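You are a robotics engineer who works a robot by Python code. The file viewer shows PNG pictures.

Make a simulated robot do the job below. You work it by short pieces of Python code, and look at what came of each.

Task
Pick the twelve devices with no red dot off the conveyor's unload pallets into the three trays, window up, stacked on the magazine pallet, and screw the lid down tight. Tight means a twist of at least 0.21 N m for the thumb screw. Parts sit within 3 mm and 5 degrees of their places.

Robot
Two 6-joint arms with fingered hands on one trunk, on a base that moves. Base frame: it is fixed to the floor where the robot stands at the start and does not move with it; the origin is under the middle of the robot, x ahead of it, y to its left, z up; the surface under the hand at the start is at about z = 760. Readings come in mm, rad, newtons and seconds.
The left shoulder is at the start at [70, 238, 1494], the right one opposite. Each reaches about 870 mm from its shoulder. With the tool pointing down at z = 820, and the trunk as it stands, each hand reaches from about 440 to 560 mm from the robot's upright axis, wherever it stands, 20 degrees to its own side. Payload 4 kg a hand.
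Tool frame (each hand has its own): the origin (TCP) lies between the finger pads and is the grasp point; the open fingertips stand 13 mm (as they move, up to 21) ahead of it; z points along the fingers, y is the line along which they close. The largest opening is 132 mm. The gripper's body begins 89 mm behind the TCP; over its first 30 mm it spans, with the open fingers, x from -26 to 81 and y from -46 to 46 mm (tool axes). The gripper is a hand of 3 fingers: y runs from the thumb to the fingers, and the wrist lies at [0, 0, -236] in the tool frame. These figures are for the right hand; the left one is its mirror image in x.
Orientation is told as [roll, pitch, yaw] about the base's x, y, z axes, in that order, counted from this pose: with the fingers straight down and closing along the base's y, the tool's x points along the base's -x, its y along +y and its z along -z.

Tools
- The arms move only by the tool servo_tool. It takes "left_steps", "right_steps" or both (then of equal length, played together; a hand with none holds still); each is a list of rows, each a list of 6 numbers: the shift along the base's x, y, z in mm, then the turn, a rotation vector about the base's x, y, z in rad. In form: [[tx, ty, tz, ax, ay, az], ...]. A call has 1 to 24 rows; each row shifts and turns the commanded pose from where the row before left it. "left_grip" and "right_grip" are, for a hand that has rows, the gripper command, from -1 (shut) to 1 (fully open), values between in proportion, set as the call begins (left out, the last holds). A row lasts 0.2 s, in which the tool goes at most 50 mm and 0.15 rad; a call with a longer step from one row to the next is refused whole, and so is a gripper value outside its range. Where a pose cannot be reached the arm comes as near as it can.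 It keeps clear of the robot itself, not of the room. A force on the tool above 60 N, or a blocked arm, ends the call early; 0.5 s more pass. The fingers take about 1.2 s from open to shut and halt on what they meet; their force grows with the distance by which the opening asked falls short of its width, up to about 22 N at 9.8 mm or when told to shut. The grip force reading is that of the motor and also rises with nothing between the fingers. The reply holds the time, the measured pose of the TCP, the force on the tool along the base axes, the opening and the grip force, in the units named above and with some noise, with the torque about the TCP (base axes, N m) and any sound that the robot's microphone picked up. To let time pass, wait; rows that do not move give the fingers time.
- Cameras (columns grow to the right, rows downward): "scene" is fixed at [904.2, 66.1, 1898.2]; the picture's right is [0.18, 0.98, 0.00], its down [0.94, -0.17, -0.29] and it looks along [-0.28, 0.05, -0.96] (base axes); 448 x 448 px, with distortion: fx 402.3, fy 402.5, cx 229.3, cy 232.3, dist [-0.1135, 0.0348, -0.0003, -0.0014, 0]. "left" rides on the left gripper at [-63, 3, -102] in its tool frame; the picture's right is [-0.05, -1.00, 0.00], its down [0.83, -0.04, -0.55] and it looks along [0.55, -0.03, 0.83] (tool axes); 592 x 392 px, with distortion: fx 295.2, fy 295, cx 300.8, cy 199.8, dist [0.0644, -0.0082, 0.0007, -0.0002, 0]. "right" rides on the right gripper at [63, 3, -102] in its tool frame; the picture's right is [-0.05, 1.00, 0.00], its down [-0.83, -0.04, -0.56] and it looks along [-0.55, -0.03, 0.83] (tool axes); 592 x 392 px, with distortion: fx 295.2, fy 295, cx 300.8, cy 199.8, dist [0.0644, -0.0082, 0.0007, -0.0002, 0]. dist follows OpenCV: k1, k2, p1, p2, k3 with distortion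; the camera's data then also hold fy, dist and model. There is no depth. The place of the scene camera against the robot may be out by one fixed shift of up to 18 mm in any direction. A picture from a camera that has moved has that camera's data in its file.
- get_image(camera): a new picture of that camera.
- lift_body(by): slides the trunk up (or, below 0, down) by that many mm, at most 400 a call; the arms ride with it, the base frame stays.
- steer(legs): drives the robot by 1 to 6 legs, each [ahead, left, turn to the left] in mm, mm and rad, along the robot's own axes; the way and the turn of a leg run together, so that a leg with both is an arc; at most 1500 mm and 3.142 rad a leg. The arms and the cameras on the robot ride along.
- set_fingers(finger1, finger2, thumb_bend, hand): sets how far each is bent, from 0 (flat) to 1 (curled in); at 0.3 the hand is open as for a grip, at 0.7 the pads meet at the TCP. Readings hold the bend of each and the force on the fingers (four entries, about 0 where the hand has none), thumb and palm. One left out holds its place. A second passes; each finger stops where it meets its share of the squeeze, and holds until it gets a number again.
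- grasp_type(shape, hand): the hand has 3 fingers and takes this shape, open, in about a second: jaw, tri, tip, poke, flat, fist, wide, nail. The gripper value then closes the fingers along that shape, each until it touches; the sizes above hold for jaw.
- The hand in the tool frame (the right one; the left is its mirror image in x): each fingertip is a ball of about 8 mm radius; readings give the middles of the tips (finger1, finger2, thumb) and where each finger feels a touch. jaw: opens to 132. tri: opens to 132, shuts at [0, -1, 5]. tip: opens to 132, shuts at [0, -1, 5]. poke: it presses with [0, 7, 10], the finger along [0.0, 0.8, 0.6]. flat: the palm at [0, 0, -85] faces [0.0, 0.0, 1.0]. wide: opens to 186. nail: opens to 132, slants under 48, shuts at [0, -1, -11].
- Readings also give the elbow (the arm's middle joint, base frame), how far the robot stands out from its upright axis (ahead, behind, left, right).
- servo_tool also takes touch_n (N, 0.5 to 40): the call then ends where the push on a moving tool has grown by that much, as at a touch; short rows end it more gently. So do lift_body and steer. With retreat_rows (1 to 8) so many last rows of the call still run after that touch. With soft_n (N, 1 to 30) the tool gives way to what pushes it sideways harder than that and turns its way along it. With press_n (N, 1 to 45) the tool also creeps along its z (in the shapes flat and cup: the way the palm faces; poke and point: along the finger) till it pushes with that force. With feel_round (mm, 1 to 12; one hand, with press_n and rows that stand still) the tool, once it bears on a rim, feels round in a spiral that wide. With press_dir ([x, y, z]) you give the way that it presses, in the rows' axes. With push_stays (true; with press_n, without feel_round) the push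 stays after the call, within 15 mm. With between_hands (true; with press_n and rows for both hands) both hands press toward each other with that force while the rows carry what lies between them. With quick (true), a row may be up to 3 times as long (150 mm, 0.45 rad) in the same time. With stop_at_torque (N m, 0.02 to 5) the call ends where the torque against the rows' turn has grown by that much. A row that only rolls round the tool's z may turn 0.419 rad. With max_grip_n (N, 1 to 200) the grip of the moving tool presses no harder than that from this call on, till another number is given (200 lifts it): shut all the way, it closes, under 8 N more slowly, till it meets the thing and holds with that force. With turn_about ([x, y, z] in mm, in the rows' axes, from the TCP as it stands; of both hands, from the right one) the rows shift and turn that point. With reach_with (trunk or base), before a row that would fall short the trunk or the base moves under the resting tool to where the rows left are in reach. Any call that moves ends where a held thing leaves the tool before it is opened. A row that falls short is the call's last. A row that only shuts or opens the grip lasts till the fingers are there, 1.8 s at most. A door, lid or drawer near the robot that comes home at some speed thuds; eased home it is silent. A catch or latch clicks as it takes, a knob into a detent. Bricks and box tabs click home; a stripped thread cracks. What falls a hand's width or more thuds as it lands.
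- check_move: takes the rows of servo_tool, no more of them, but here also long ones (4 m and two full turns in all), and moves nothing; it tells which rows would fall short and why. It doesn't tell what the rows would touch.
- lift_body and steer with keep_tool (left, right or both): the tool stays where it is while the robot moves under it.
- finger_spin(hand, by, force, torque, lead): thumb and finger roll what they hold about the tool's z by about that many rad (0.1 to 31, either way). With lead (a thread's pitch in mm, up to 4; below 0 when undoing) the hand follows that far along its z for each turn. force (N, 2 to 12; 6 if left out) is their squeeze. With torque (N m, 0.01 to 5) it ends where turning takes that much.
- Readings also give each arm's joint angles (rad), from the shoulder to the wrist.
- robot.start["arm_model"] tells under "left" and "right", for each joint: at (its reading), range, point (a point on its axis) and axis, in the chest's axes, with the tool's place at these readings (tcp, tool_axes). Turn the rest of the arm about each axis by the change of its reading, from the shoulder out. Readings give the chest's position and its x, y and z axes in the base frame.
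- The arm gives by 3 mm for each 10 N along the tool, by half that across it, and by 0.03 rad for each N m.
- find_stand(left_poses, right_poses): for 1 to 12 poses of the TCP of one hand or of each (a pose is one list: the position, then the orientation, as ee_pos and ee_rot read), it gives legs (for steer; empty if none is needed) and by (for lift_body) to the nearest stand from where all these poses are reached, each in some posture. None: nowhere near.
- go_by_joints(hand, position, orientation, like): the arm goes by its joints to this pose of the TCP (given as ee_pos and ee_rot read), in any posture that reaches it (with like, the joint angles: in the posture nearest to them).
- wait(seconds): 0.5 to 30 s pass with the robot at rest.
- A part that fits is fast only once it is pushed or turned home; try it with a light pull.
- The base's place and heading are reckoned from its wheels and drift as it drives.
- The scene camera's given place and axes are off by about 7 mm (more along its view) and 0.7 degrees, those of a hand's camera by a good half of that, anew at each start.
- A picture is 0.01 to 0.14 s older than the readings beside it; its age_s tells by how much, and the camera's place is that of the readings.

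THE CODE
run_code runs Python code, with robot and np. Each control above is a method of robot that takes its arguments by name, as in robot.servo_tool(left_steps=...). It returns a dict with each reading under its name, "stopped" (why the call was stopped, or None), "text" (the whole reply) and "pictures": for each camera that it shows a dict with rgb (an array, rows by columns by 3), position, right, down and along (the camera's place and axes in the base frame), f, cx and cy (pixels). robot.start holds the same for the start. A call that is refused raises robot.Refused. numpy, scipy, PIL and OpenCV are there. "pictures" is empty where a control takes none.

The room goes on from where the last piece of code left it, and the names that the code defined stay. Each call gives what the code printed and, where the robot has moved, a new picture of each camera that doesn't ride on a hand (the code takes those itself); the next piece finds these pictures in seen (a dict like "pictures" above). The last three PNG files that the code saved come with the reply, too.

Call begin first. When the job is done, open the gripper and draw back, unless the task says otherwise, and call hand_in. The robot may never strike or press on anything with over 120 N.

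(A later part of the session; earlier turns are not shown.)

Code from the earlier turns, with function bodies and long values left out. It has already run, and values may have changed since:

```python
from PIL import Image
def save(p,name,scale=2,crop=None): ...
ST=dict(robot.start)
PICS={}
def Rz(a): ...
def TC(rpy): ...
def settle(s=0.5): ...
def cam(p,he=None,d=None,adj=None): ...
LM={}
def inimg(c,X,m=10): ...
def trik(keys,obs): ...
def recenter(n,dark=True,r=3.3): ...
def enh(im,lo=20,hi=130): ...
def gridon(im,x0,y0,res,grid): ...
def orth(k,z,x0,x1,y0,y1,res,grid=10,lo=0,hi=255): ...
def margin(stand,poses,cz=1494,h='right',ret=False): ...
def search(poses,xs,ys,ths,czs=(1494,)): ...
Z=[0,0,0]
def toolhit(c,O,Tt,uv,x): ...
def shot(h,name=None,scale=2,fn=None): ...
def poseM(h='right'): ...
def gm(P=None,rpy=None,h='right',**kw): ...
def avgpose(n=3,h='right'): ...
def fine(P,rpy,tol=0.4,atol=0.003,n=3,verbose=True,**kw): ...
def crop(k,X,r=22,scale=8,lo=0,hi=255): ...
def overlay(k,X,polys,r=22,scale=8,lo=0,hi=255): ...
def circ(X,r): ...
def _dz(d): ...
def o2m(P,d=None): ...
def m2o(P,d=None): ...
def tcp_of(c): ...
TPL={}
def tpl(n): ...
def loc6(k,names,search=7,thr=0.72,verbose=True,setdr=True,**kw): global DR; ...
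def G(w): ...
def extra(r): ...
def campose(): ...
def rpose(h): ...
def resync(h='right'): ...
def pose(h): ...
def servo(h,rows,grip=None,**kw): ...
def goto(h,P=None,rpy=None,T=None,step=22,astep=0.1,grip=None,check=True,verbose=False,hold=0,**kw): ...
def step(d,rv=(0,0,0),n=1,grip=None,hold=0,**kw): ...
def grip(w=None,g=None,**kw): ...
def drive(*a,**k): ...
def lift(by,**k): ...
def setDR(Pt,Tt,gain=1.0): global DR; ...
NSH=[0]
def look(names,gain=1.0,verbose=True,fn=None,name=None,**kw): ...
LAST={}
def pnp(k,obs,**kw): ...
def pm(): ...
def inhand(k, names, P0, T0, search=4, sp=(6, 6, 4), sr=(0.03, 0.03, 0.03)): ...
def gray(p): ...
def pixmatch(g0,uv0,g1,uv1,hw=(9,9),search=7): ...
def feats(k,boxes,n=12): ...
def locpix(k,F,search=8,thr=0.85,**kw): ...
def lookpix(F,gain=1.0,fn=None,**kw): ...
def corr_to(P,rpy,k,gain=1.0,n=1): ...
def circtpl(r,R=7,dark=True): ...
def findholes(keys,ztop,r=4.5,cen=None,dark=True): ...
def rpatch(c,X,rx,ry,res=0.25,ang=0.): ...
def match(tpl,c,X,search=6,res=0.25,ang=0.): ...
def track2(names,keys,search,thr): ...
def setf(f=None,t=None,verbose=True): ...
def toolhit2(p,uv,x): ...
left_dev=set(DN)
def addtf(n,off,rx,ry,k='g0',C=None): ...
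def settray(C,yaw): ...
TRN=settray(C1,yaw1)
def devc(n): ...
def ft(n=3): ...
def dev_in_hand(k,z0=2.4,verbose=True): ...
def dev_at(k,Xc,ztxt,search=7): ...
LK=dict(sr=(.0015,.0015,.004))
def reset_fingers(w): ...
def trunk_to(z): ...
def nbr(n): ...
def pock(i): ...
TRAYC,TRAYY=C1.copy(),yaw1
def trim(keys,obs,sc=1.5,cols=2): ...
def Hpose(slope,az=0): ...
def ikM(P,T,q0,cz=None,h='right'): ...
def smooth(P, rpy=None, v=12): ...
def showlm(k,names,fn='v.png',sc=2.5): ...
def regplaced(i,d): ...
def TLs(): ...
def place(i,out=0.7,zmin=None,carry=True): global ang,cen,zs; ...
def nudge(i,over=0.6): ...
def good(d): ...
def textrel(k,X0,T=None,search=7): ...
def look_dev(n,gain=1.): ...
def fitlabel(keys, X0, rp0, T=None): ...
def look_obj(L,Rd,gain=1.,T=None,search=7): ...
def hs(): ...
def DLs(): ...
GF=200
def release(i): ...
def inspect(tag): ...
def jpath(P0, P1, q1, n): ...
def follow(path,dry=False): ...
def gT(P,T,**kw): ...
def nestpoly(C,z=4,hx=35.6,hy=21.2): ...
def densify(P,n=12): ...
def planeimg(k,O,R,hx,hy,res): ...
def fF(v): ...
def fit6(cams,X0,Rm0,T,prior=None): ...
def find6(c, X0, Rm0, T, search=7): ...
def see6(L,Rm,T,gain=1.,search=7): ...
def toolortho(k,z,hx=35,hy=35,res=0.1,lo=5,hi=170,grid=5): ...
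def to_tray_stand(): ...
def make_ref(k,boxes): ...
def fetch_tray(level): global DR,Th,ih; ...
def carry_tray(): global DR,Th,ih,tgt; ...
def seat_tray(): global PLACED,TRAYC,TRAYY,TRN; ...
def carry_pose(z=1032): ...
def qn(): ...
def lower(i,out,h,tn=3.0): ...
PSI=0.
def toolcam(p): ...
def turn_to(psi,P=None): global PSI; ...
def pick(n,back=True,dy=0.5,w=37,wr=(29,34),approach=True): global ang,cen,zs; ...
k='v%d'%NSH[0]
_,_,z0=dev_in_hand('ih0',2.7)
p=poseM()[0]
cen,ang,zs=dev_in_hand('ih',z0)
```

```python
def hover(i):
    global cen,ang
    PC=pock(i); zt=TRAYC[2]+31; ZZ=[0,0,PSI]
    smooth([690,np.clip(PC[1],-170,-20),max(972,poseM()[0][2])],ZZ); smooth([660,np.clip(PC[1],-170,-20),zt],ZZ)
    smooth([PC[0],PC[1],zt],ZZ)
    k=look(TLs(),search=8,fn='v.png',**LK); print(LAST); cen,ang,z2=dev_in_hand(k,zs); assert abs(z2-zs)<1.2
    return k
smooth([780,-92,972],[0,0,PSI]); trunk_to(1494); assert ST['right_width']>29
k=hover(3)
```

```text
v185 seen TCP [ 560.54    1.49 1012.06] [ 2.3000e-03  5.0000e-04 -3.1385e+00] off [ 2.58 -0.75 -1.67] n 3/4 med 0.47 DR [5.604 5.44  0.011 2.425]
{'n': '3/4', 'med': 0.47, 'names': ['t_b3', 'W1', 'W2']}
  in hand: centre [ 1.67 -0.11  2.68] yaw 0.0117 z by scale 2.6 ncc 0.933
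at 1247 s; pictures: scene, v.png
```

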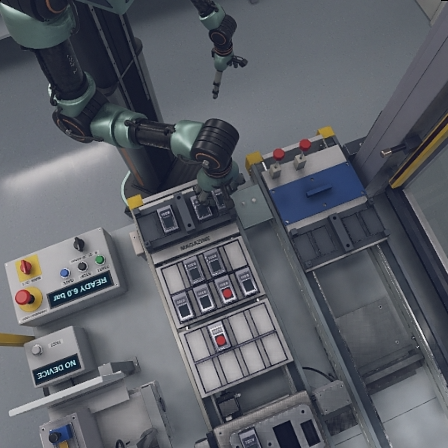

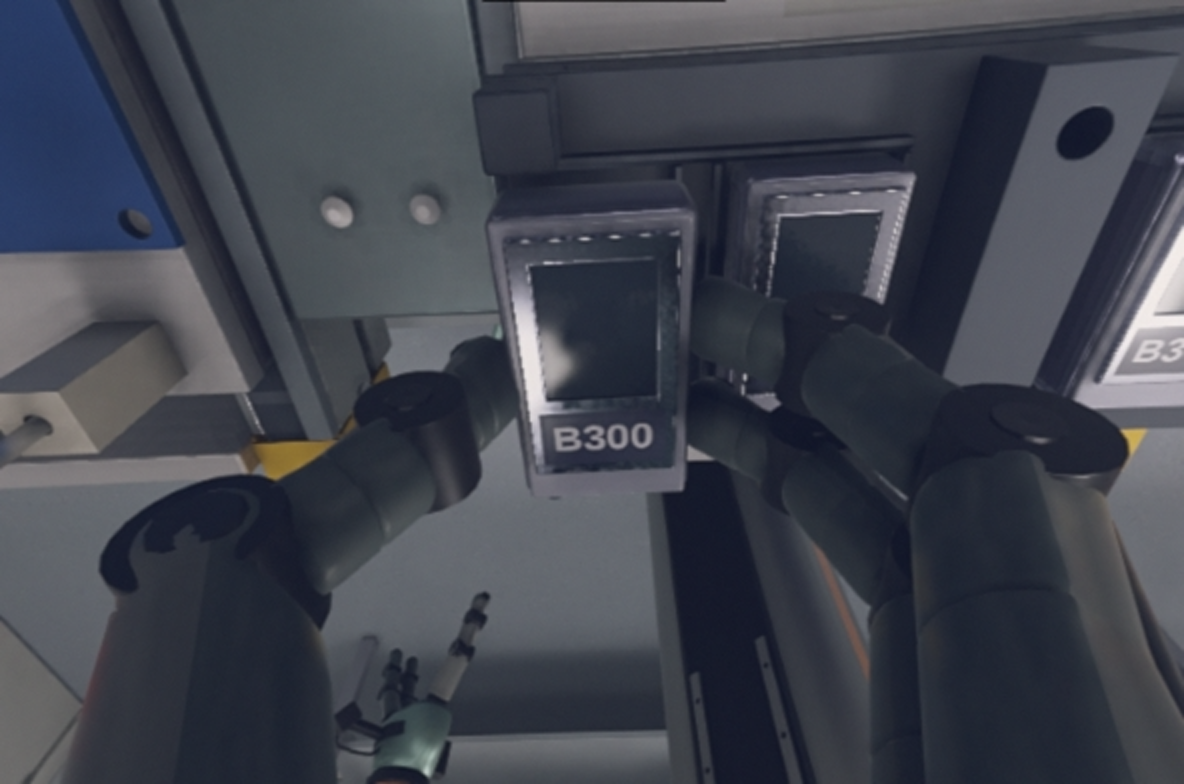

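```python
ZZ=[0,0,PSI]
for nm,dx in (('cA',-38),('cB',38)):
    LM[nm]=dict(X=TRAYC+Rz(TRAYY)@[dx,0,0],obs={}); TPL[nm]=circtpl(4.5)
DR=np.array([3.5,5.8,0.009,2.0])
smooth([650,0,1016],ZZ); k1=look(['cA','cB','P1','P2','M','GA','NE']+DLs()[:3],search=8,fn='v0.png',name='r1',**LK); print(LAST)
smooth([610,15,1016],ZZ); k2=look(['cA','cB','P1','P2','M','GA','NE'],search=8,fn='v.png',name='r2',**LK); print(LAST)
for n in ['W1','W2']:
    print(n,[np.round(match(tpl(n),cam(k),LM[n]['X'],6)[0]-LM[n]['X'],2) if match(tpl(n),cam(k),LM[n]['X'],6)[0] is not None else None for k in (k1,k2)])
Image.fromarray(orth('r2',965.2,500,630,-110,40,0.15,10,20,150)).save('o.png')
```

```text
r1 seen TCP [ 648.81   -1.68 1015.27] [ 2.1000e-03  1.0000e-04 -3.1366e+00] off [-1.19 -1.68 -0.73] n 3/4 med 0.46 DR [2.277 3.883 0.014 1.274]
{'n': '3/4', 'med': 0.46, 'names': ['P2', 'M', 'D01']}
r2 seen TCP [ 611.45   15.18 1015.42] [ 2.400e-03 -1.420e-02 -3.138e+00] off [ 1.45  0.18 -0.58] n 4/5 med 0.17 DR [3.766 4.037 0.018 0.694]
{'n': '4/5', 'med': 0.17, 'names': ['P1', 'M', 'GA', 'NE']}
W1 [None, None]
W2 [None, array([-3.46, -0.55,  0.  ])]
at 1253 s; pictures: scene, v0.png, v.png, o.png
```

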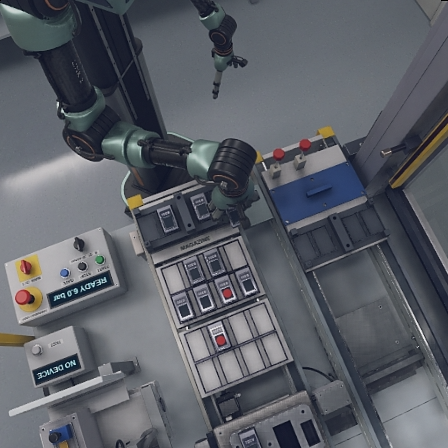

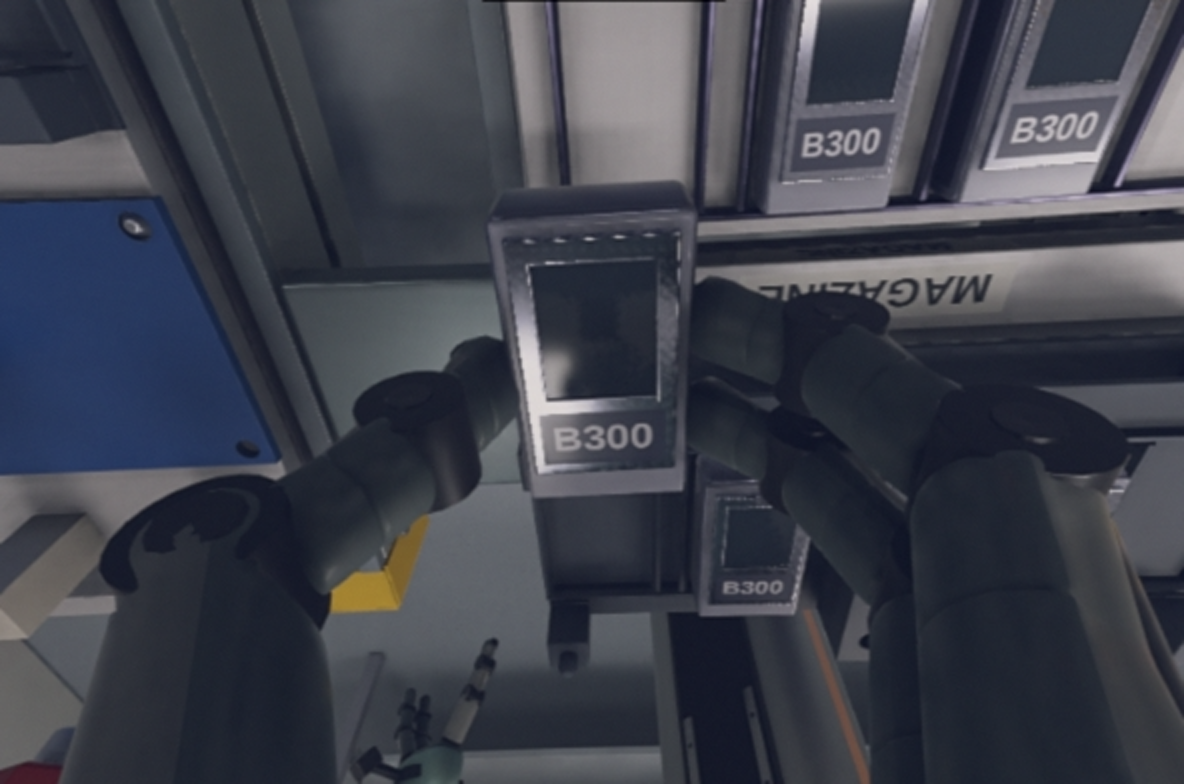

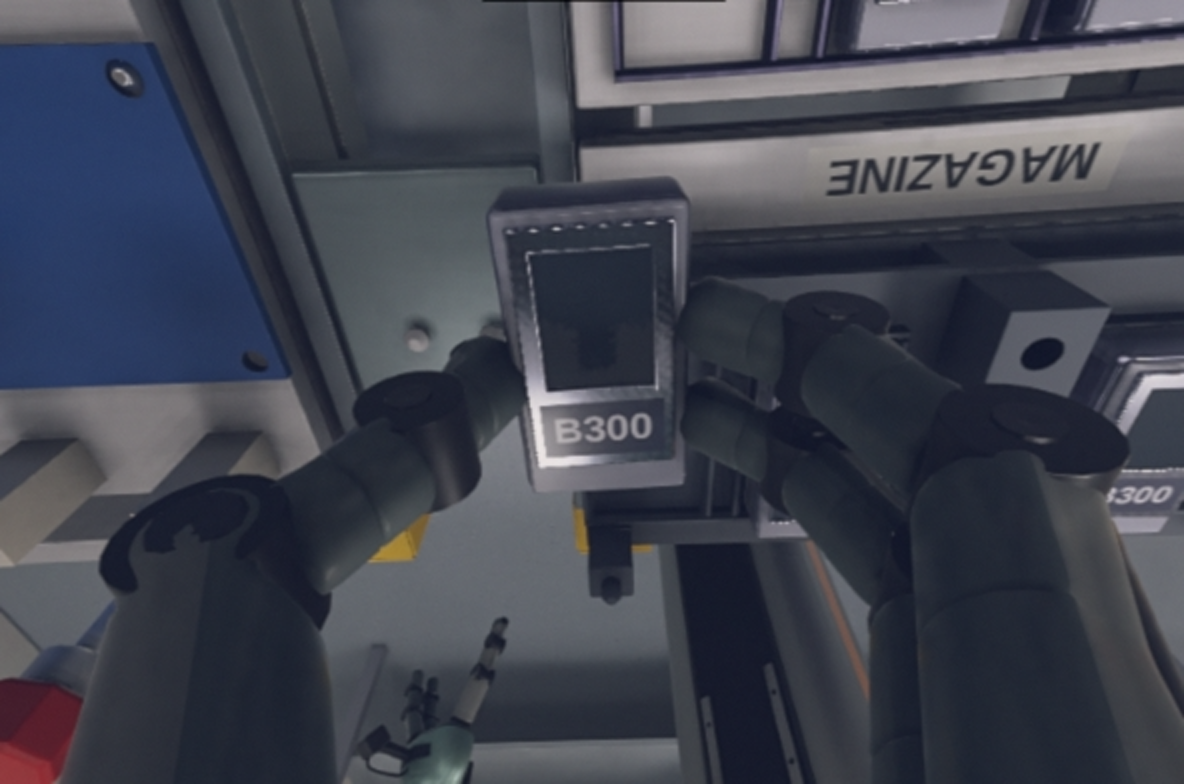

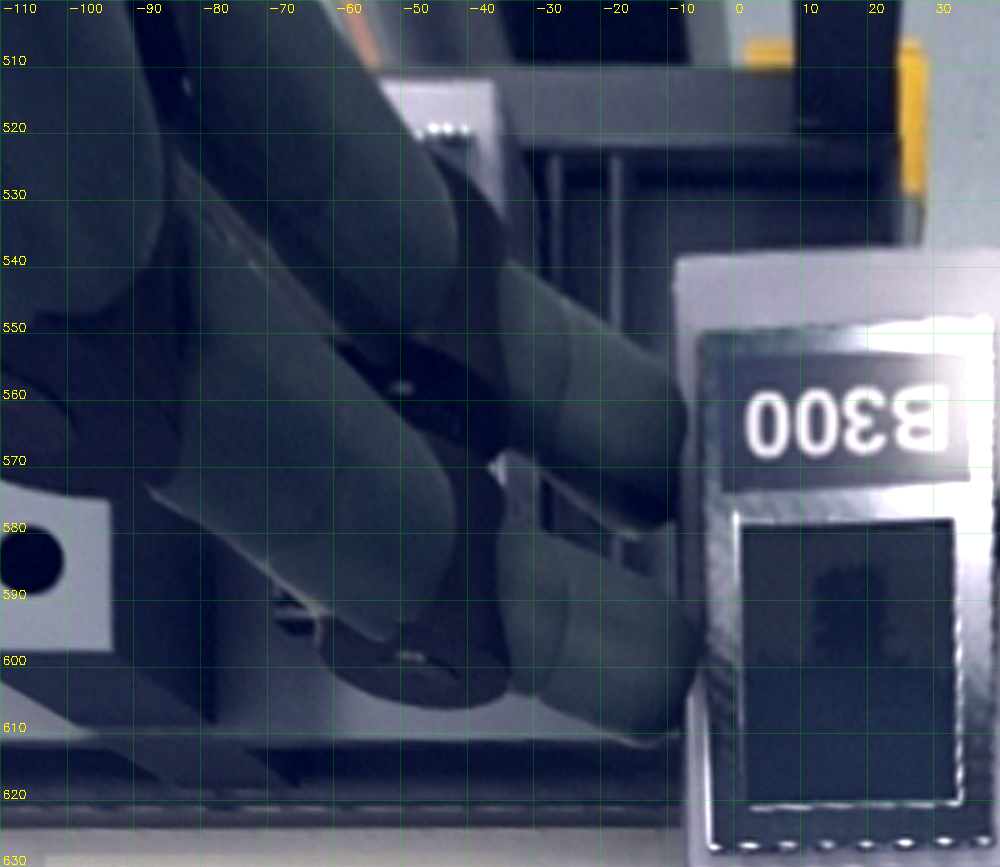

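```python
print(hs(),ST.get('right_touch'))
for k in ['r1','r2']:
    for z0 in (2.7,0,-2):
        try: print(k,z0,end=' '); dev_in_hand(k,z0)
        except Exception as e: print(e)
print(PICS['r1']['st']['right_fingertips'],PICS['r2']['st']['right_fingertips'],PICS['r1']['st']['right_touch'],PICS['r2']['st']['right_touch'])
a=Image.fromarray(np.hstack([enh(PICS[k]['rgb'][70:270,200:400],0,170) for k in('r1','r2')])).resize((1600,800),Image.BICUBIC); a.save('o.png')
```

```text
(30.0, [11.0, 9.8, 20.8], [[11.9, 21.2, 5.0], [-11.7, 21.6, 5.1], [-0.2, -23.5, 4.1]]) [[10.7, 16.8, 4.9], [-11.8, 16.6, 5.1], [0.8, -19.2, 4.1]]
r1 2.7 device not seen in hand 0.593762
r1 0   in hand: centre [-0.42  0.17  0.  ] yaw 0.0302 z by scale 0.3 ncc 0.622
r1 -2   in hand: centre [-1.94  0.26 -2.  ] yaw 0.0341 z by scale 0.1 ncc 0.621
r2 2.7 device not seen in hand 0.5685537
r2 0 device not seen in hand 0.59612846
r2 -2   in hand: centre [ 0.44  0.18 -2.  ] yaw 0.036 z by scale -1.5 ncc 0.615
[[13.0, 22.3, 5.0], [-11.7, 21.6, 5.1], [-0.2, -23.5, 4.1]] [[11.9, 21.2, 5.0], [-11.7, 21.6, 5.1], [-0.2, -23.5, 4.1]] [[12.1, 17.3, 5.4], [-11.9, 17.1, 5.5], [-0.4, -18.5, 4.2]] [[10.7, 16.8, 4.9], [-11.8, 16.6, 5.1], [0.8, -19.2, 4.1]]
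at 1253 s; pictures: o.png
```

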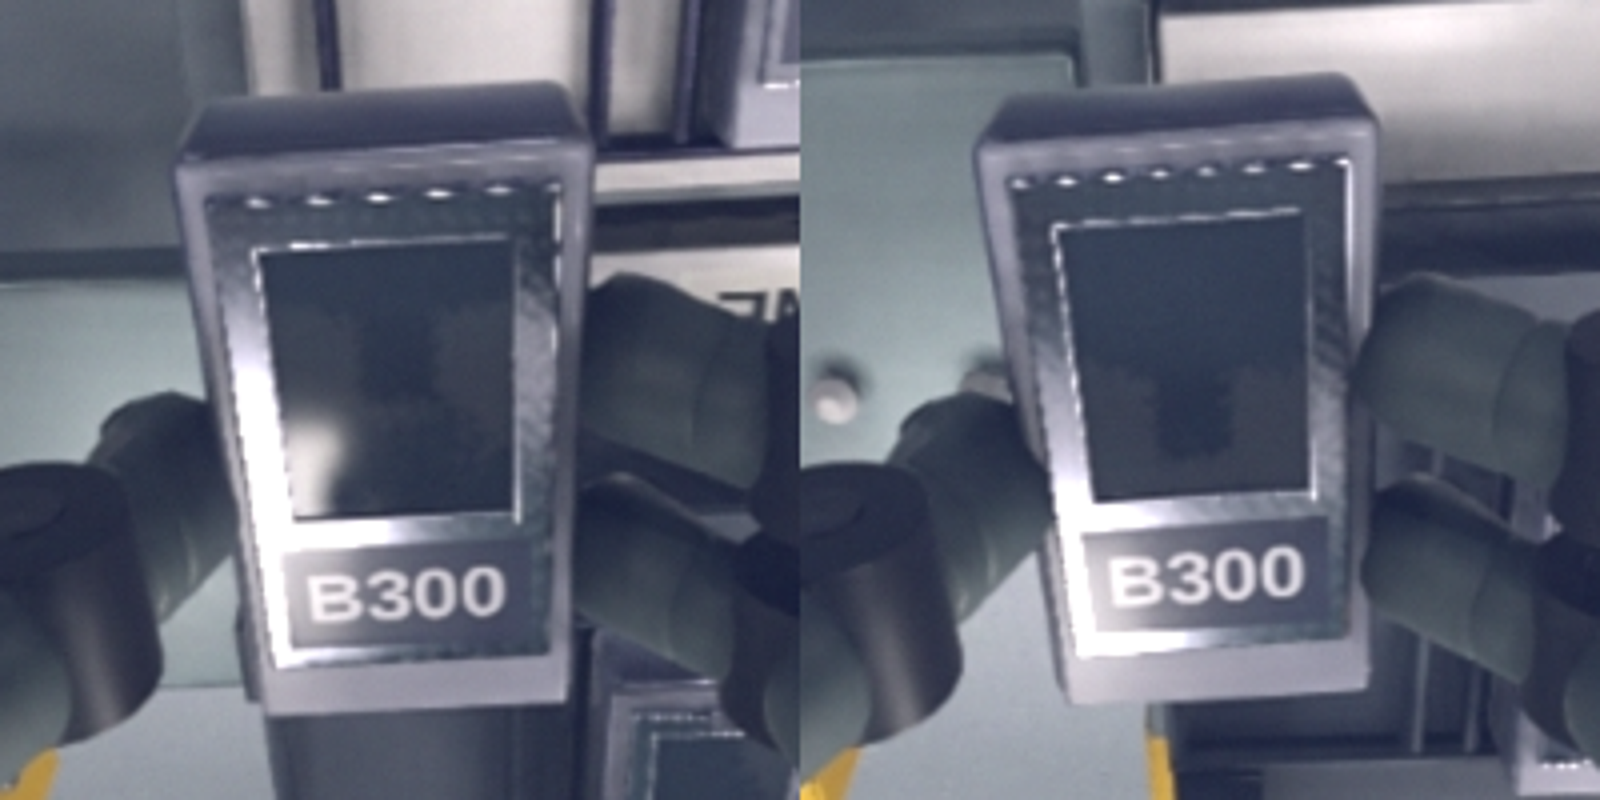

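```python
print(qn()); DR=np.array([3.4,4.4,0.015,1.0]); PC=pock(3); ZZ=[0,0,PSI-0.025]
smooth([600,2,1009],ZZ,v=4); smooth([PC[0]-0.8,PC[1]+0.5,1007],ZZ,v=6); smooth([PC[0]-0.8,PC[1]+0.5,999],ZZ,v=3)
settle(); shot('right','r3',fn='v.png'); pm(); print(hs(),ST['right_touch'],qn())
for n in ['cB','P1','W1','W2']+TRN:
    c=cam('r3')
    if inimg(c,LM[n]['X']):
        X,s=match(tpl(n),c,LM[n]['X'],6); print(n,None if X is None else np.round(X-LM[n]['X'],2),round(float(s),2))
Image.fromarray(np.hstack([orth('r3',z,540,620,-110,40,0.18,10,20,130) for z in (965.2,982.7)])).save('o.png')
```

```text
[-0.021  0.18   0.     1.927  0.187 -1.902  2.389]
read [5.579e+02 8.000e-01 9.996e+02] [ 0.000e+00 -2.000e-03  3.117e+00] F [0.0, 0.1, -0.7] T [0.01, -0.02, -0.04] w 30.1 g 21.9 ff [10.7, 10.6, 0.0, 0.1, 21.1, 0.0] stop None
(30.1, [10.7, 10.6, 21.1], [[12.0, 21.9, 5.1], [-12.0, 21.1, 4.5], [-0.2, -23.5, 4.1]]) [[10.5, 15.4, 4.9], [-11.6, 17.0, 4.6], [0.0, -18.5, 4.4]] [-0.178  0.079  0.     2.042  0.082 -1.864  2.393]
cB [-1.29 -0.55  0.  ] 0.74
W1 [-1.04 -0.38  0.  ] 0.9
W2 [-1.65 -0.65  0.  ] 0.95
t_a2 [-5.69  2.45  0.  ] 0.11
t_a3 [-0.63  5.4   0.  ] 0.61
t_a4 [ 1.49 -3.32  0.  ] 0.57
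t_b3 [-0.6  -0.74  0.  ] 0.69
t_b4 None 0.0
t_hA [3.98 0.75 0.  ] 0.39
t_hB [-1.29 -0.55  0.  ] 0.74
t_pB None 0.0
at 1260 s; pictures: scene, v.png, o.png
```

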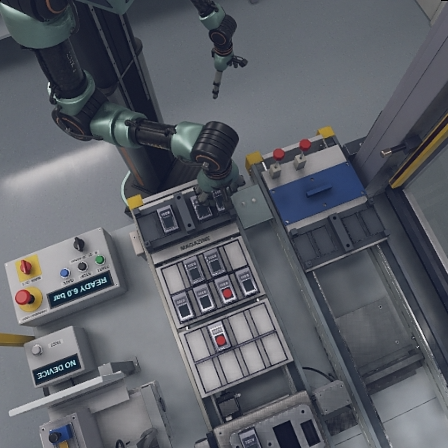

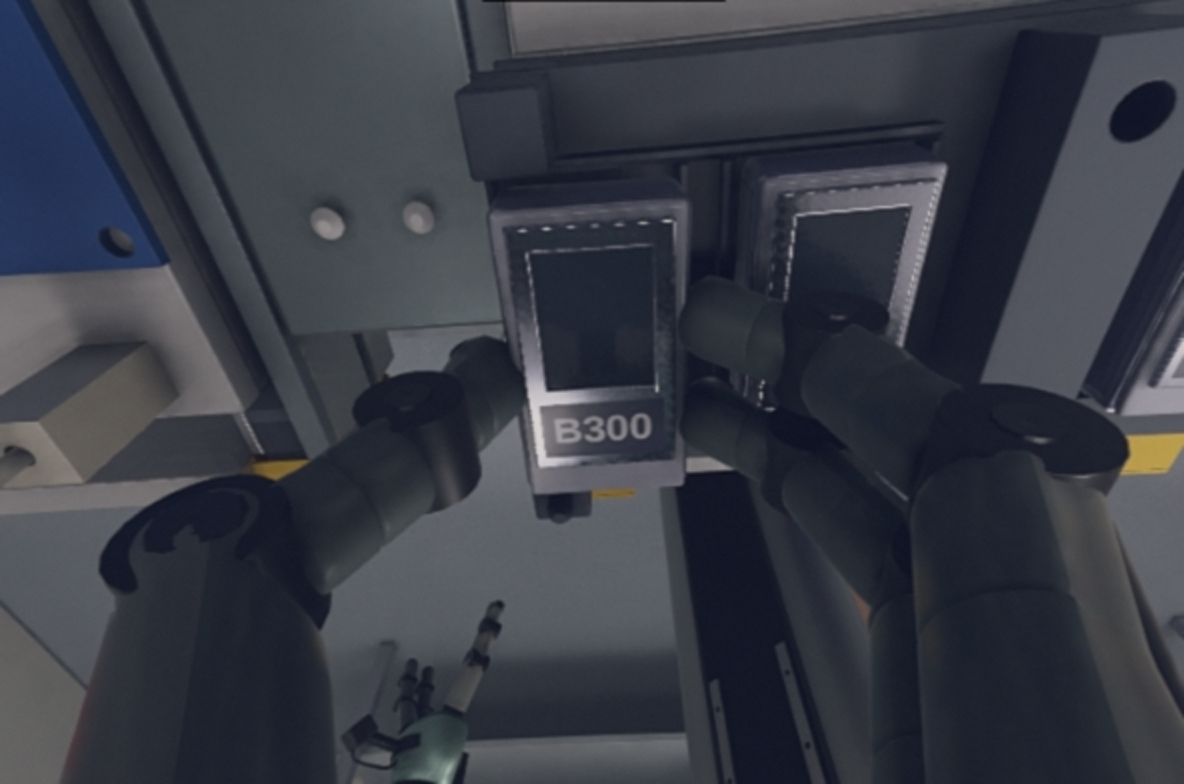

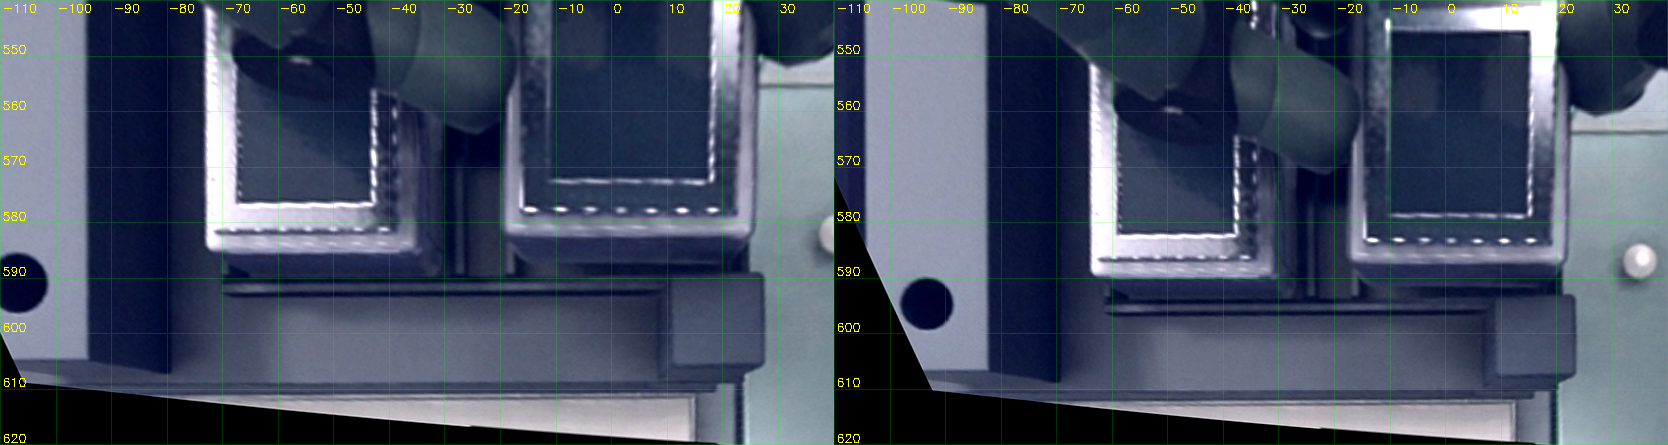

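```python
k=look(['cB','W1','W2','t_b3'],search=5,name='r3',thr=0.65,**LK); print(LAST); Pt=PICS[k]['tcp'][0]
a=orth(k,981.1,545,600,-70,-25,0.08,5,20,160); 
b=[orth(k,Pt[2]+dz,525,600,-20,25,0.08,5,20,160)[250:] for dz in(-1.5,)]
Image.fromarray(np.hstack([a[:680]]+[x[:680] for x in b])).save('o.png')
try: dev_in_hand(k,-1.5)
except Exception as e: print(e)
print(LM['P2']['X'],pock(2),pock(3))
```

```text
r3 seen TCP [ 558.78    2.34 1001.57] [ 9.0000e-04 -2.7000e-03  3.1195e+00] off [ 1.62 -0.4   2.57] n 2/4 med 0.8 DR [5.012 4.13  0.018 3.572]
{'n': '2/4', 'med': 0.8, 'names': ['cB', 'W1']}
  in hand: centre [ 0.74  0.22 -1.5 ] yaw 0.0344 z by scale -1.4 ncc 0.652
[545.4517477 -48.1405103 981.13     ] [557.7817477 -48.3605103 982.73     ] [557.95858928   2.23918068 982.73      ]
at 1260 s; pictures: scene, o.png
```

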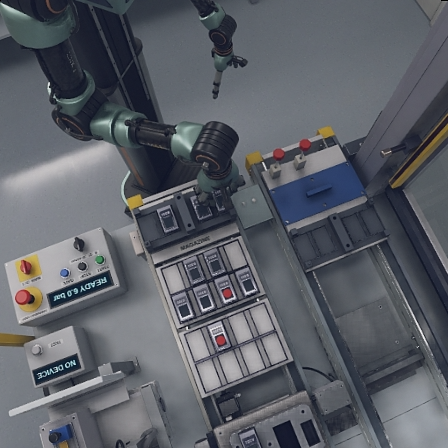

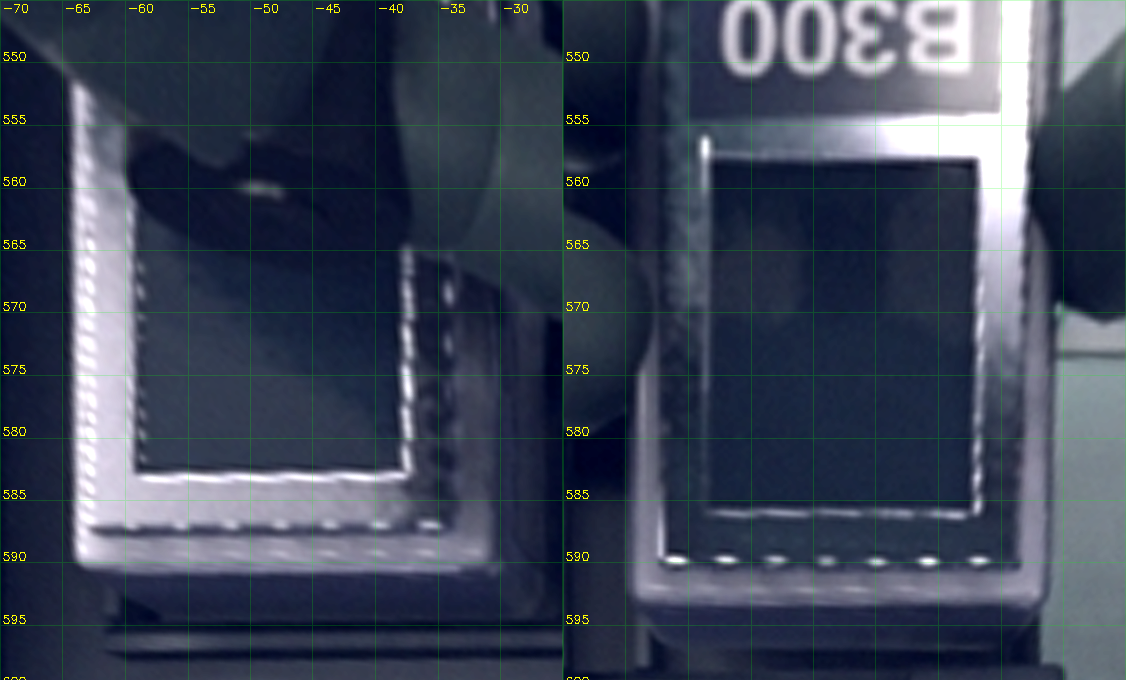

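```python
step([-2.1,0.5,-9],n=5); settle(); k=look(['cB','W1','W2','t_b3'],search=5,name='r4',thr=0.6,gain=0,**LK); Pt=PICS[k]['tcp'][0]; print(LAST)
def cmpimg(k,zh):
    a=orth(k,981.1,545,600,-70,-25,0.08,5,20,160); b=orth(k,zh,545,600,-20,25,0.08,5,20,160)
    Image.fromarray(np.hstack([a,b])).save('o.png')
cmpimg(k,Pt[2]-1.3); pm()
```

```text
r4 seen TCP [557.33   2.36 991.7 ] [ 8.0000e-04 -1.9000e-03  3.1156e+00] off [ 0.66 -0.48 -0.87] n 2/3 med 0.8 DR [5.012 4.13  0.018 3.572]
{'n': '2/3', 'med': 0.8, 'names': ['W2', 't_b3']}
read [5.578e+02 5.000e-01 9.939e+02] [ 0.00e+00 -2.00e-03  3.12e+00] F [0.1, 1.0, -0.2] T [-0.02, 0.0, -0.02] w 30.1 g 21.7 ff [10.6, 10.6, 0.0, 0.1, 21.1, 0.0] stop None
at 1263 s; pictures: scene, o.png
```

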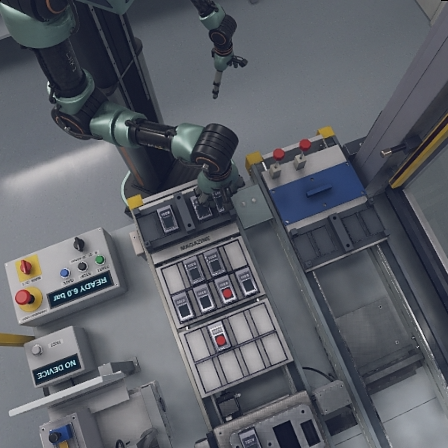

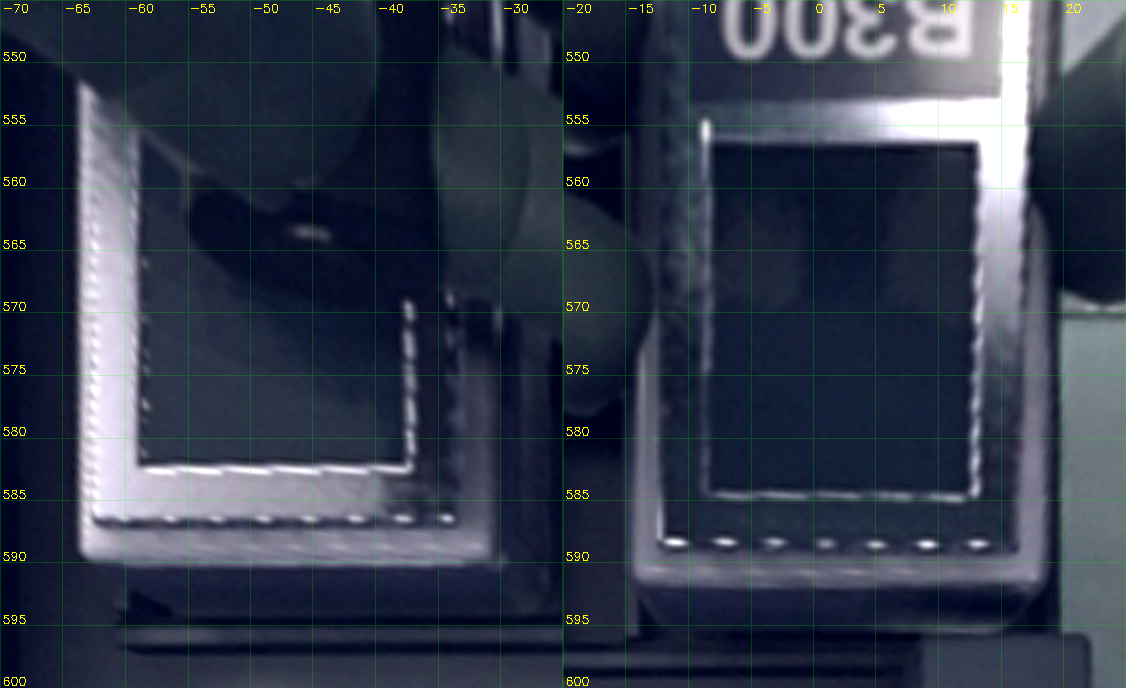

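```python
step([-1.5,0.6,-3],[0,0,0.012],n=3,touch_n=3); settle(); k=look(['cB','W1','W2','t_b3'],search=5,name='r5',thr=0.6,gain=0,**LK); Pt=PICS[k]['tcp'][0]; print(LAST)
cmpimg(k,Pt[2]-1.3); pm()
```

```text
r5 seen TCP [555.89   3.16 989.05] [-0.0000e+00 -2.2000e-03  3.1296e+00] off [ 0.71 -0.28 -0.53] n 2/3 med 0.76 DR [5.012 4.13  0.018 3.572]
{'n': '2/3', 'med': 0.76, 'names': ['W1', 't_b3']}
read [557.3   1.4 991.8] [ 2.000e-03 -2.000e-03  3.139e+00] F [0.6, -0.3, -1.2] T [-0.04, -0.01, 0.0] w 30.1 g 21.9 ff [10.6, 10.7, 0.0, 0.1, 21.1, 0.0] stop None
at 1265 s; pictures: scene, o.png
```

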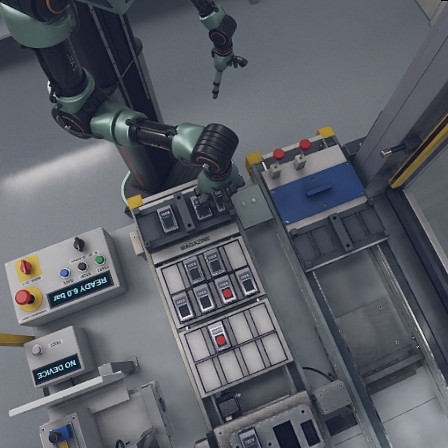

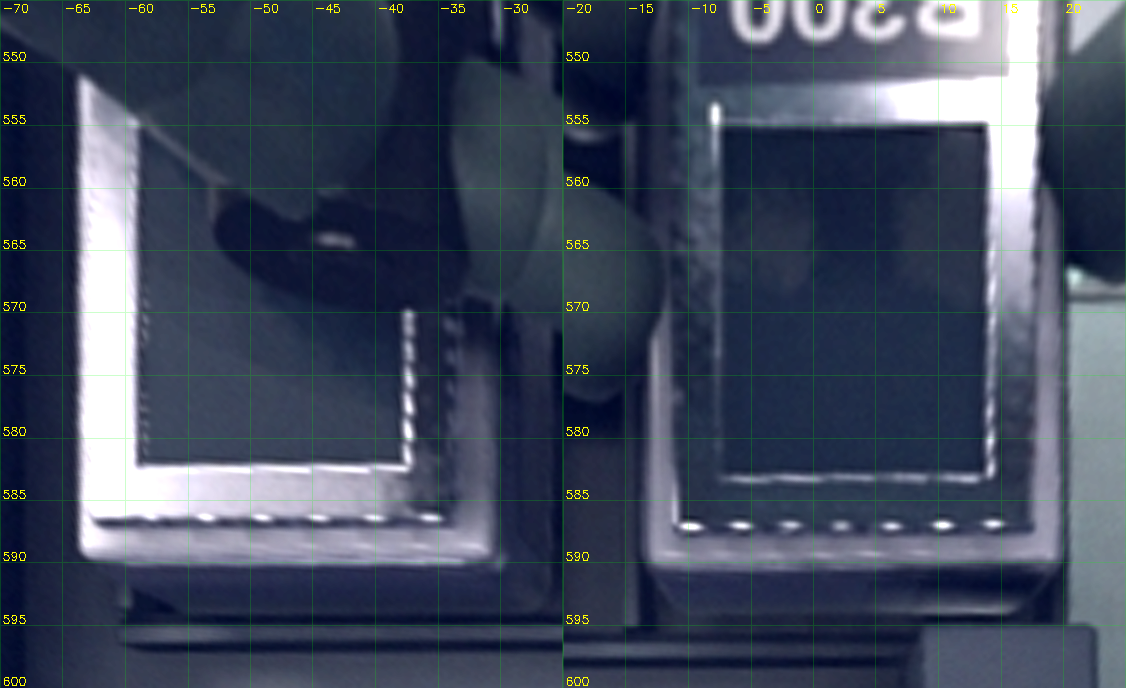

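```python
step([-0.2,-0.3,-7],n=5,touch_n=3); settle(); k=look(['cB','W1','W2','t_b3'],search=5,name='r6',thr=0.55,gain=0,**LK); Pt=PICS[k]['tcp'][0]; print(LAST)
cmpimg(k,Pt[2]-1.3); pm(); print(ST['right_mean force'],ST['right_touch'])
```

```text
>> stopped in row 5 (right hand): the force on the tool changed by as much as was asked; the commanded pose now lies on the row's line, as far along as the tool got
r6 seen TCP [555.13   2.78 983.8 ] [ 1.5000e-03 -1.7000e-03  3.1336e+00] off [-0.9   1.9  -2.07] n 2/3 med 0.41 DR [5.012 4.13  0.018 3.572]
{'n': '2/3', 'med': 0.41, 'names': ['W2', 't_b3']}
read [5.558e+02 4.000e-01 9.862e+02] [ 1.000e-03 -2.000e-03  3.138e+00] F [-1.3, 1.2, -0.5] T [0.0, 0.0, 0.02] w 30.2 g 21.6 ff [11.6, 11.1, 0.0, 0.0, 21.6, 0.0] stop None
[0.02, 0.87, 0.2] [[11.1, 17.8, 5.1], [-11.7, 17.1, 5.1], [0.8, -19.1, 4.1]]
at 1267 s; pictures: scene, o.png
```

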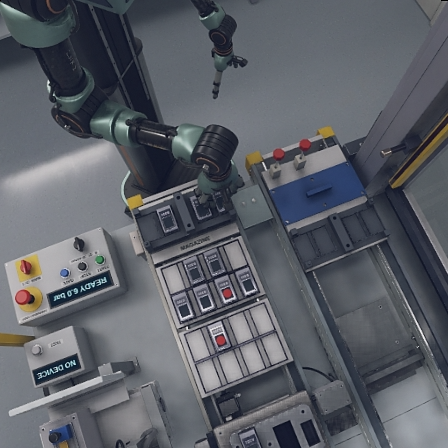

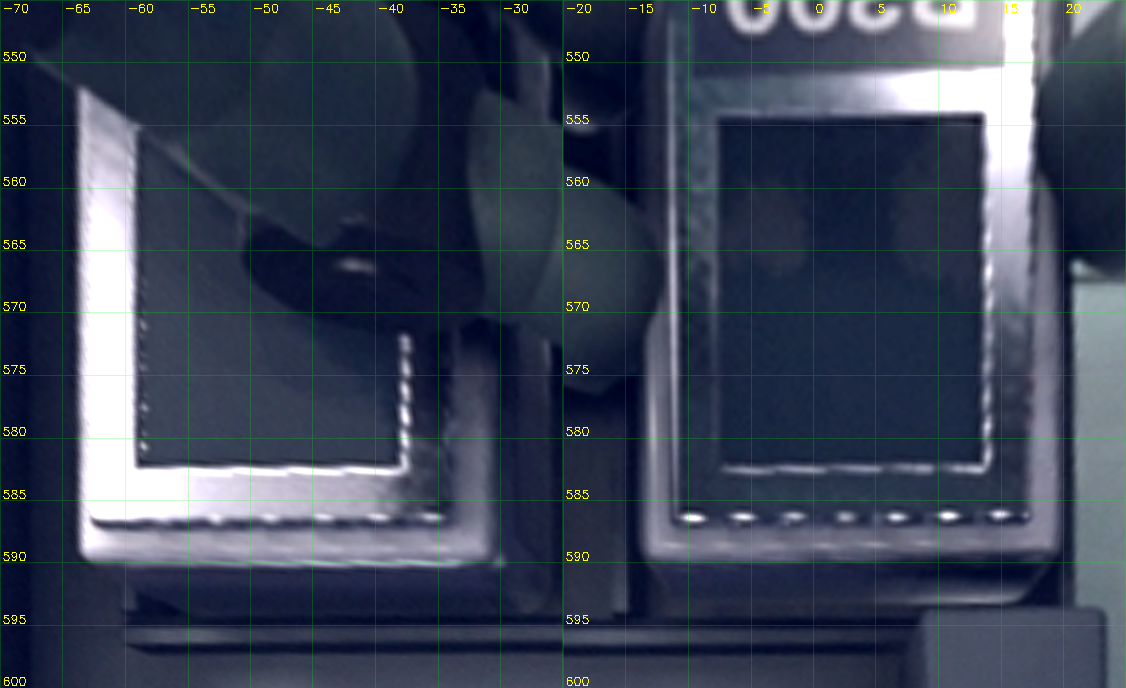

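```python
grip(32.5); settle(); grip(37); settle(); print(hs(),ST['right_mean force'])
step([0,1,8],n=4); step([0,0,22],n=3); grip(70); gm([565,-30,1014],[0,0,PSI]); turn_to(0.)
DR=np.array([2.5,3,0.008,0.5]); gm([560,-10,1014],Z)
k=look(TLs(),search=8,fn='v.png',**LK); print(LAST); d=dev_at(k,pock(3),TRAYC[2]-1.6); print(d,good(d)); print(dev_at(k,pock(2),TRAYC[2]-1.6))
```

```text
(36.1, [2.1, 1.9, 0.0], [[12.1, 23.4, 4.8], [-12.7, 24.1, 4.3], [0.1, -28.8, 4.1]]) [-0.2, 2.6, 1.64]
v192 seen TCP [ 560.44   -8.95 1014.41] [-0.006   0.0012 -0.011 ] off [0.44 1.05 0.41] n 11/13 med 0.42 DR [ 3.083e+00  3.582e+00 -3.000e-03  9.080e-01]
{'n': '11/13', 'med': 0.42, 'names': ['t_a4', 't_hA', 'P2', 'P1', 'D01', 'D02', 'D10', 'D11', 'D12', 'D13', 'D21']}
{'off': [-0.95, 1.18], 'yaw': 0.002, 'dz': -0.2, 'ncc': 0.98} True
{'off': [-0.37, -0.41], 'yaw': 0.001, 'dz': -0.5, 'ncc': 0.96}
at 1283 s; pictures: scene, v.png
```

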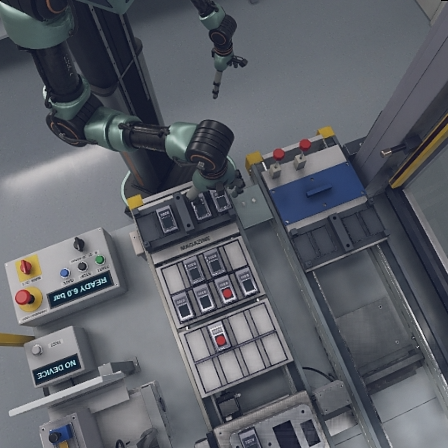

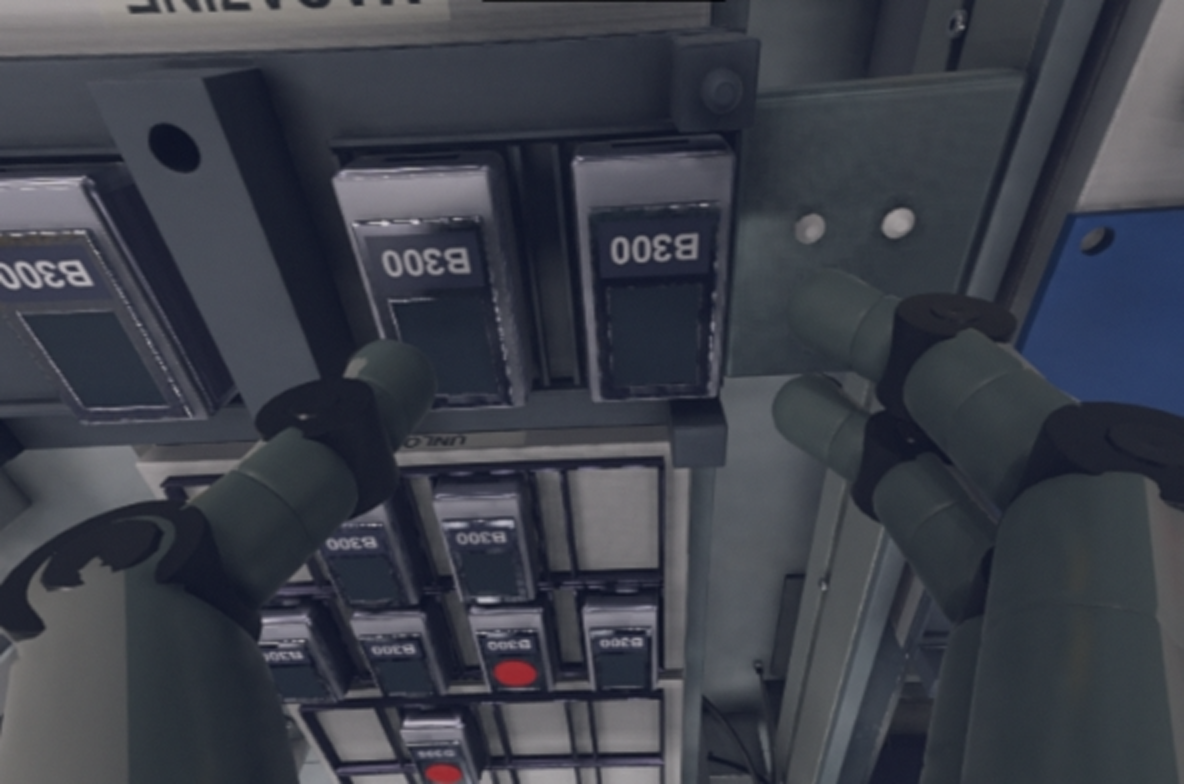

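```python
regplaced(3,d)
poses=[([557,-186,1042],Z),([558,2,1042],Z),([557,-186,980],Z),([558,2,1005],Z),([688,-119,938],Z),([688,-66,938],Z),([761,-12,938],Z),([761,-12,975],Z),([660,-30,1042],Z),([660,-170,1042],Z),([760,-173,938],Z),([760,-120,938],Z)]
import time; t0=time.time()
res=search(poses,[60,90,120,150,200],[-20,20,60,100,140,180],[0.2,0.4,0.6,0.75],czs=(1494,1440))
print(res[:12],time.time()-t0)
for r_ in margin(res[0][1:4],poses,res[0][4],ret=True): print(r_)
```

```text
[(np.float64(0.023), 60, -20, 0.6, 1494), (np.float64(0.019), 90, 100, 0.4, 1494), (np.float64(0.012), 120, 180, 0.2, 1494), (np.float64(0.01), 90, 60, 0.4, 1494), (np.float64(0.007), 90, -20, 0.6, 1494), (np.float64(0.006), 160, 180, 0.2, 1494), (np.float64(0.006), 150, 180, 0.2, 1494), (np.float64(0.006), 120, 140, 0.2, 1494), (np.float64(0.006), 120, 60, 0.4, 1494), (np.float64(0.005), 127, -20, 0.6, 1494), (np.float64(0.003), 120, -20, 0.6, 1494), (np.float64(-0.035), 150, 140, 0.2, 1494)] 2.865581512451172
([557, -186, 1042], np.float64(0.44), [-0.48, 1.17, 0.0, 2.08, 0.99, -1.33, -0.5])
([558, 2, 1042], np.float64(0.02), [0.08, 0.1, 0.0, 1.91, 0.11, -1.98, -0.94])
([557, -186, 980], np.float64(0.59), [-0.4, 0.84, 0.0, 1.92, 0.77, -1.42, -0.71])
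([558, 2, 1005], np.float64(0.14), [0.05, 0.09, 0.0, 1.82, 0.09, -1.87, -0.95])
([688, -119, 938], np.float64(0.49), [0.19, 0.47, 0.0, 1.29, 0.46, -1.51, -1.1])
([688, -66, 938], np.float64(0.43), [0.28, 0.35, 0.0, 1.23, 0.33, -1.54, -1.08])
([761, -12, 938], np.float64(0.16), [0.7, 0.25, 0.0, 0.61, 0.2, -1.33, -1.18])
([761, -12, 975], np.float64(0.35), [0.64, 0.27, 0.0, 0.82, 0.22, -1.49, -1.16])
([660, -30, 1042], np.float64(0.13), [0.28, 0.32, 0.0, 1.6, 0.32, -1.88, -0.96])
([660, -170, 1042], np.float64(0.36), [-0.02, 0.82, 0.0, 1.71, 0.82, -1.65, -0.87])
([760, -173, 938], np.float64(0.43), [0.42, 0.54, 0.0, 0.88, 0.5, -1.39, -1.31])
([760, -120, 938], np.float64(0.4), [0.49, 0.45, 0.0, 0.85, 0.4, -1.4, -1.26])
at 1283 s; pictures: none, as the robot has not moved
```

```python
E=[0,0,-np.pi/2]
pA=[([557,-186,1042],Z),([557,-136,1042],E),([557,-186,980],Z),([557,-136,1005],E),([688,-119,938],Z),([688,-66,938],Z),([660,-150,1042],Z),([760,-173,938],E),([760,-173,975],E),([580,-92,1050],Z)]
pB=[([558,2,1042],Z),([558,-48,1042],E),([558,2,1005],Z),([558,-48,1005],E),([761,-12,938],Z),([761,-12,975],Z),([660,-20,1042],Z),([760,-120,938],E),([760,-120,975],E)]
for ps in (pA,pB):
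    res=search(ps,[0,30,60,90,120,150],[-60,-20,20,60,100,140,180,220,260],[0.,0.2,0.4,0.6,0.75],czs=(1494,))
    print(res[:8])
    for r_ in margin(res[0][1:4],ps,res[0][4],ret=True): print(r_)
```

```text
[(np.float64(0.199), 90, 100, 0.4, 1494), (np.float64(0.172), 150, 180, 0.2, 1494), (np.float64(0.138), 60, -20, 0.6, 1494), (np.float64(0.128), 90, -20, 0.6, 1494), (np.float64(0.124), 30, -20, 0.6, 1494), (np.float64(0.117), 120, -20, 0.6, 1494), (np.float64(0.114), 127, -20, 0.6, 1494), (np.float64(0.085), 90, 60, 0.4, 1494)]
([557, -186, 1042], np.float64(0.5), [-0.57, 1.34, 0.0, 2.02, 1.12, -1.16, -0.7])
([557, -136, 1042], np.float64(0.44), [-0.31, 0.92, 0.0, 2.05, 0.86, -1.56, 0.77])
([557, -186, 980], np.float64(0.65), [-0.41, 0.93, 0.0, 1.86, 0.85, -1.35, -0.93])
([557, -136, 1005], np.float64(0.45), [-0.3, 0.78, 0.0, 1.96, 0.74, -1.56, 0.67])
([688, -119, 938], np.float64(0.49), [0.21, 0.46, 0.0, 1.28, 0.45, -1.51, -1.3])
([688, -66, 938], np.float64(0.42), [0.25, 0.34, 0.0, 1.27, 0.33, -1.55, -1.27])
([660, -150, 1042], np.float64(0.3), [0.05, 0.73, 0.0, 1.67, 0.74, -1.7, -1.1])
([760, -173, 938], np.float64(0.33), [0.51, 0.5, 0.0, 0.78, 0.44, -1.37, 0.04])
([760, -173, 975], np.float64(0.5), [0.46, 0.55, 0.0, 0.95, 0.48, -1.49, 0.09])
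([580, -92, 1050], np.float64(0.2), [-0.11, 0.64, 0.0, 2.0, 0.65, -1.81, -0.91])
[(np.float64(0.321), 30, 60, 0.75, 1494), (np.float64(0.313), 120, 220, 0.4, 1494), (np.float64(0.242), 90, 100, 0.6, 1494), (np.float64(0.24), 60, 100, 0.6, 1494), (np.float64(0.238), 120, 100, 0.6, 1494), (np.float64(0.237), 127, 100, 0.6, 1494), (np.float64(0.231), 30, 20, 0.75, 1494), (np.float64(0.216), 60, 20, 0.75, 1494)]
([558, 2, 1042], np.float64(0.41), [-0.27, 0.89, 0.0, 2.02, 0.84, -1.59, -0.48])
([558, -48, 1042], np.float64(0.47), [-0.6, 1.37, 0.0, 2.04, 1.11, -1.13, 1.27])
([558, 2, 1005], np.float64(0.43), [-0.27, 0.76, 0.0, 1.93, 0.73, -1.58, -0.57])
([558, -48, 1005], np.float64(0.56), [-0.47, 1.05, 0.0, 1.96, 0.93, -1.31, 1.09])
([761, -12, 938], np.float64(0.32), [0.47, 0.58, 0.0, 0.77, 0.53, -1.35, -1.24])
([761, -12, 975], np.float64(0.5), [0.41, 0.63, 0.0, 0.95, 0.57, -1.47, -1.17])
([660, -20, 1042], np.float64(0.41), [-0.04, 0.89, 0.0, 1.66, 0.88, -1.59, -0.75])
([760, -120, 938], np.float64(0.34), [0.3, 0.76, 0.0, 0.79, 0.75, -1.29, 0.22])
([760, -120, 975], np.float64(0.51), [0.23, 0.83, 0.0, 0.96, 0.83, -1.38, 0.3])
at 1283 s; pictures: none, as the robot has not moved
```

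```python
gm([600,-40,1020],Z); grip(g=1); gm([680,-70,1035],Z); carry_pose(1035)
drive(60,-57,0.75); drive(60,30,0.75); drive(60,30,0.4); drive(90,100,0.4); 
DR=np.array([1,2,0,0.]); pm(); gm([615,-112,1030],Z)
k=look(TLs(),search=14,fn='v.png',**LK); print(LAST)
```

```text
base C [ 52.026 -57.28    0.746] front 354 stopped None
base C [61.846 30.967  0.75 ] front 363 stopped None
base C [55.25 28.48  0.4 ] front 346 stopped None
base C [ 94.222 100.568   0.397] front 384 stopped None
read [ 625.7 -109.6 1033.4] [-0.006  0.    -0.357] F [-0.7, 0.1, 0.6] T [0.0, 0.0, -0.02] w 131.6 g 0.0 ff [0.0, 0.0, 0.1, 0.0, 0.0, 0.0] stop None
v193 seen TCP [ 616.61 -110.94 1031.34] [0.005  0.005  0.0053] off [1.61 1.06 1.34] n 8/9 med 0.38 DR [2.012 2.981 0.005 1.336]
{'n': '8/9', 'med': 0.38, 'names': ['D01', 'D02', 'D10', 'D11', 'D12', 'D13', 'D21', 'R2']}
at 1296 s; pictures: scene, v.png
```

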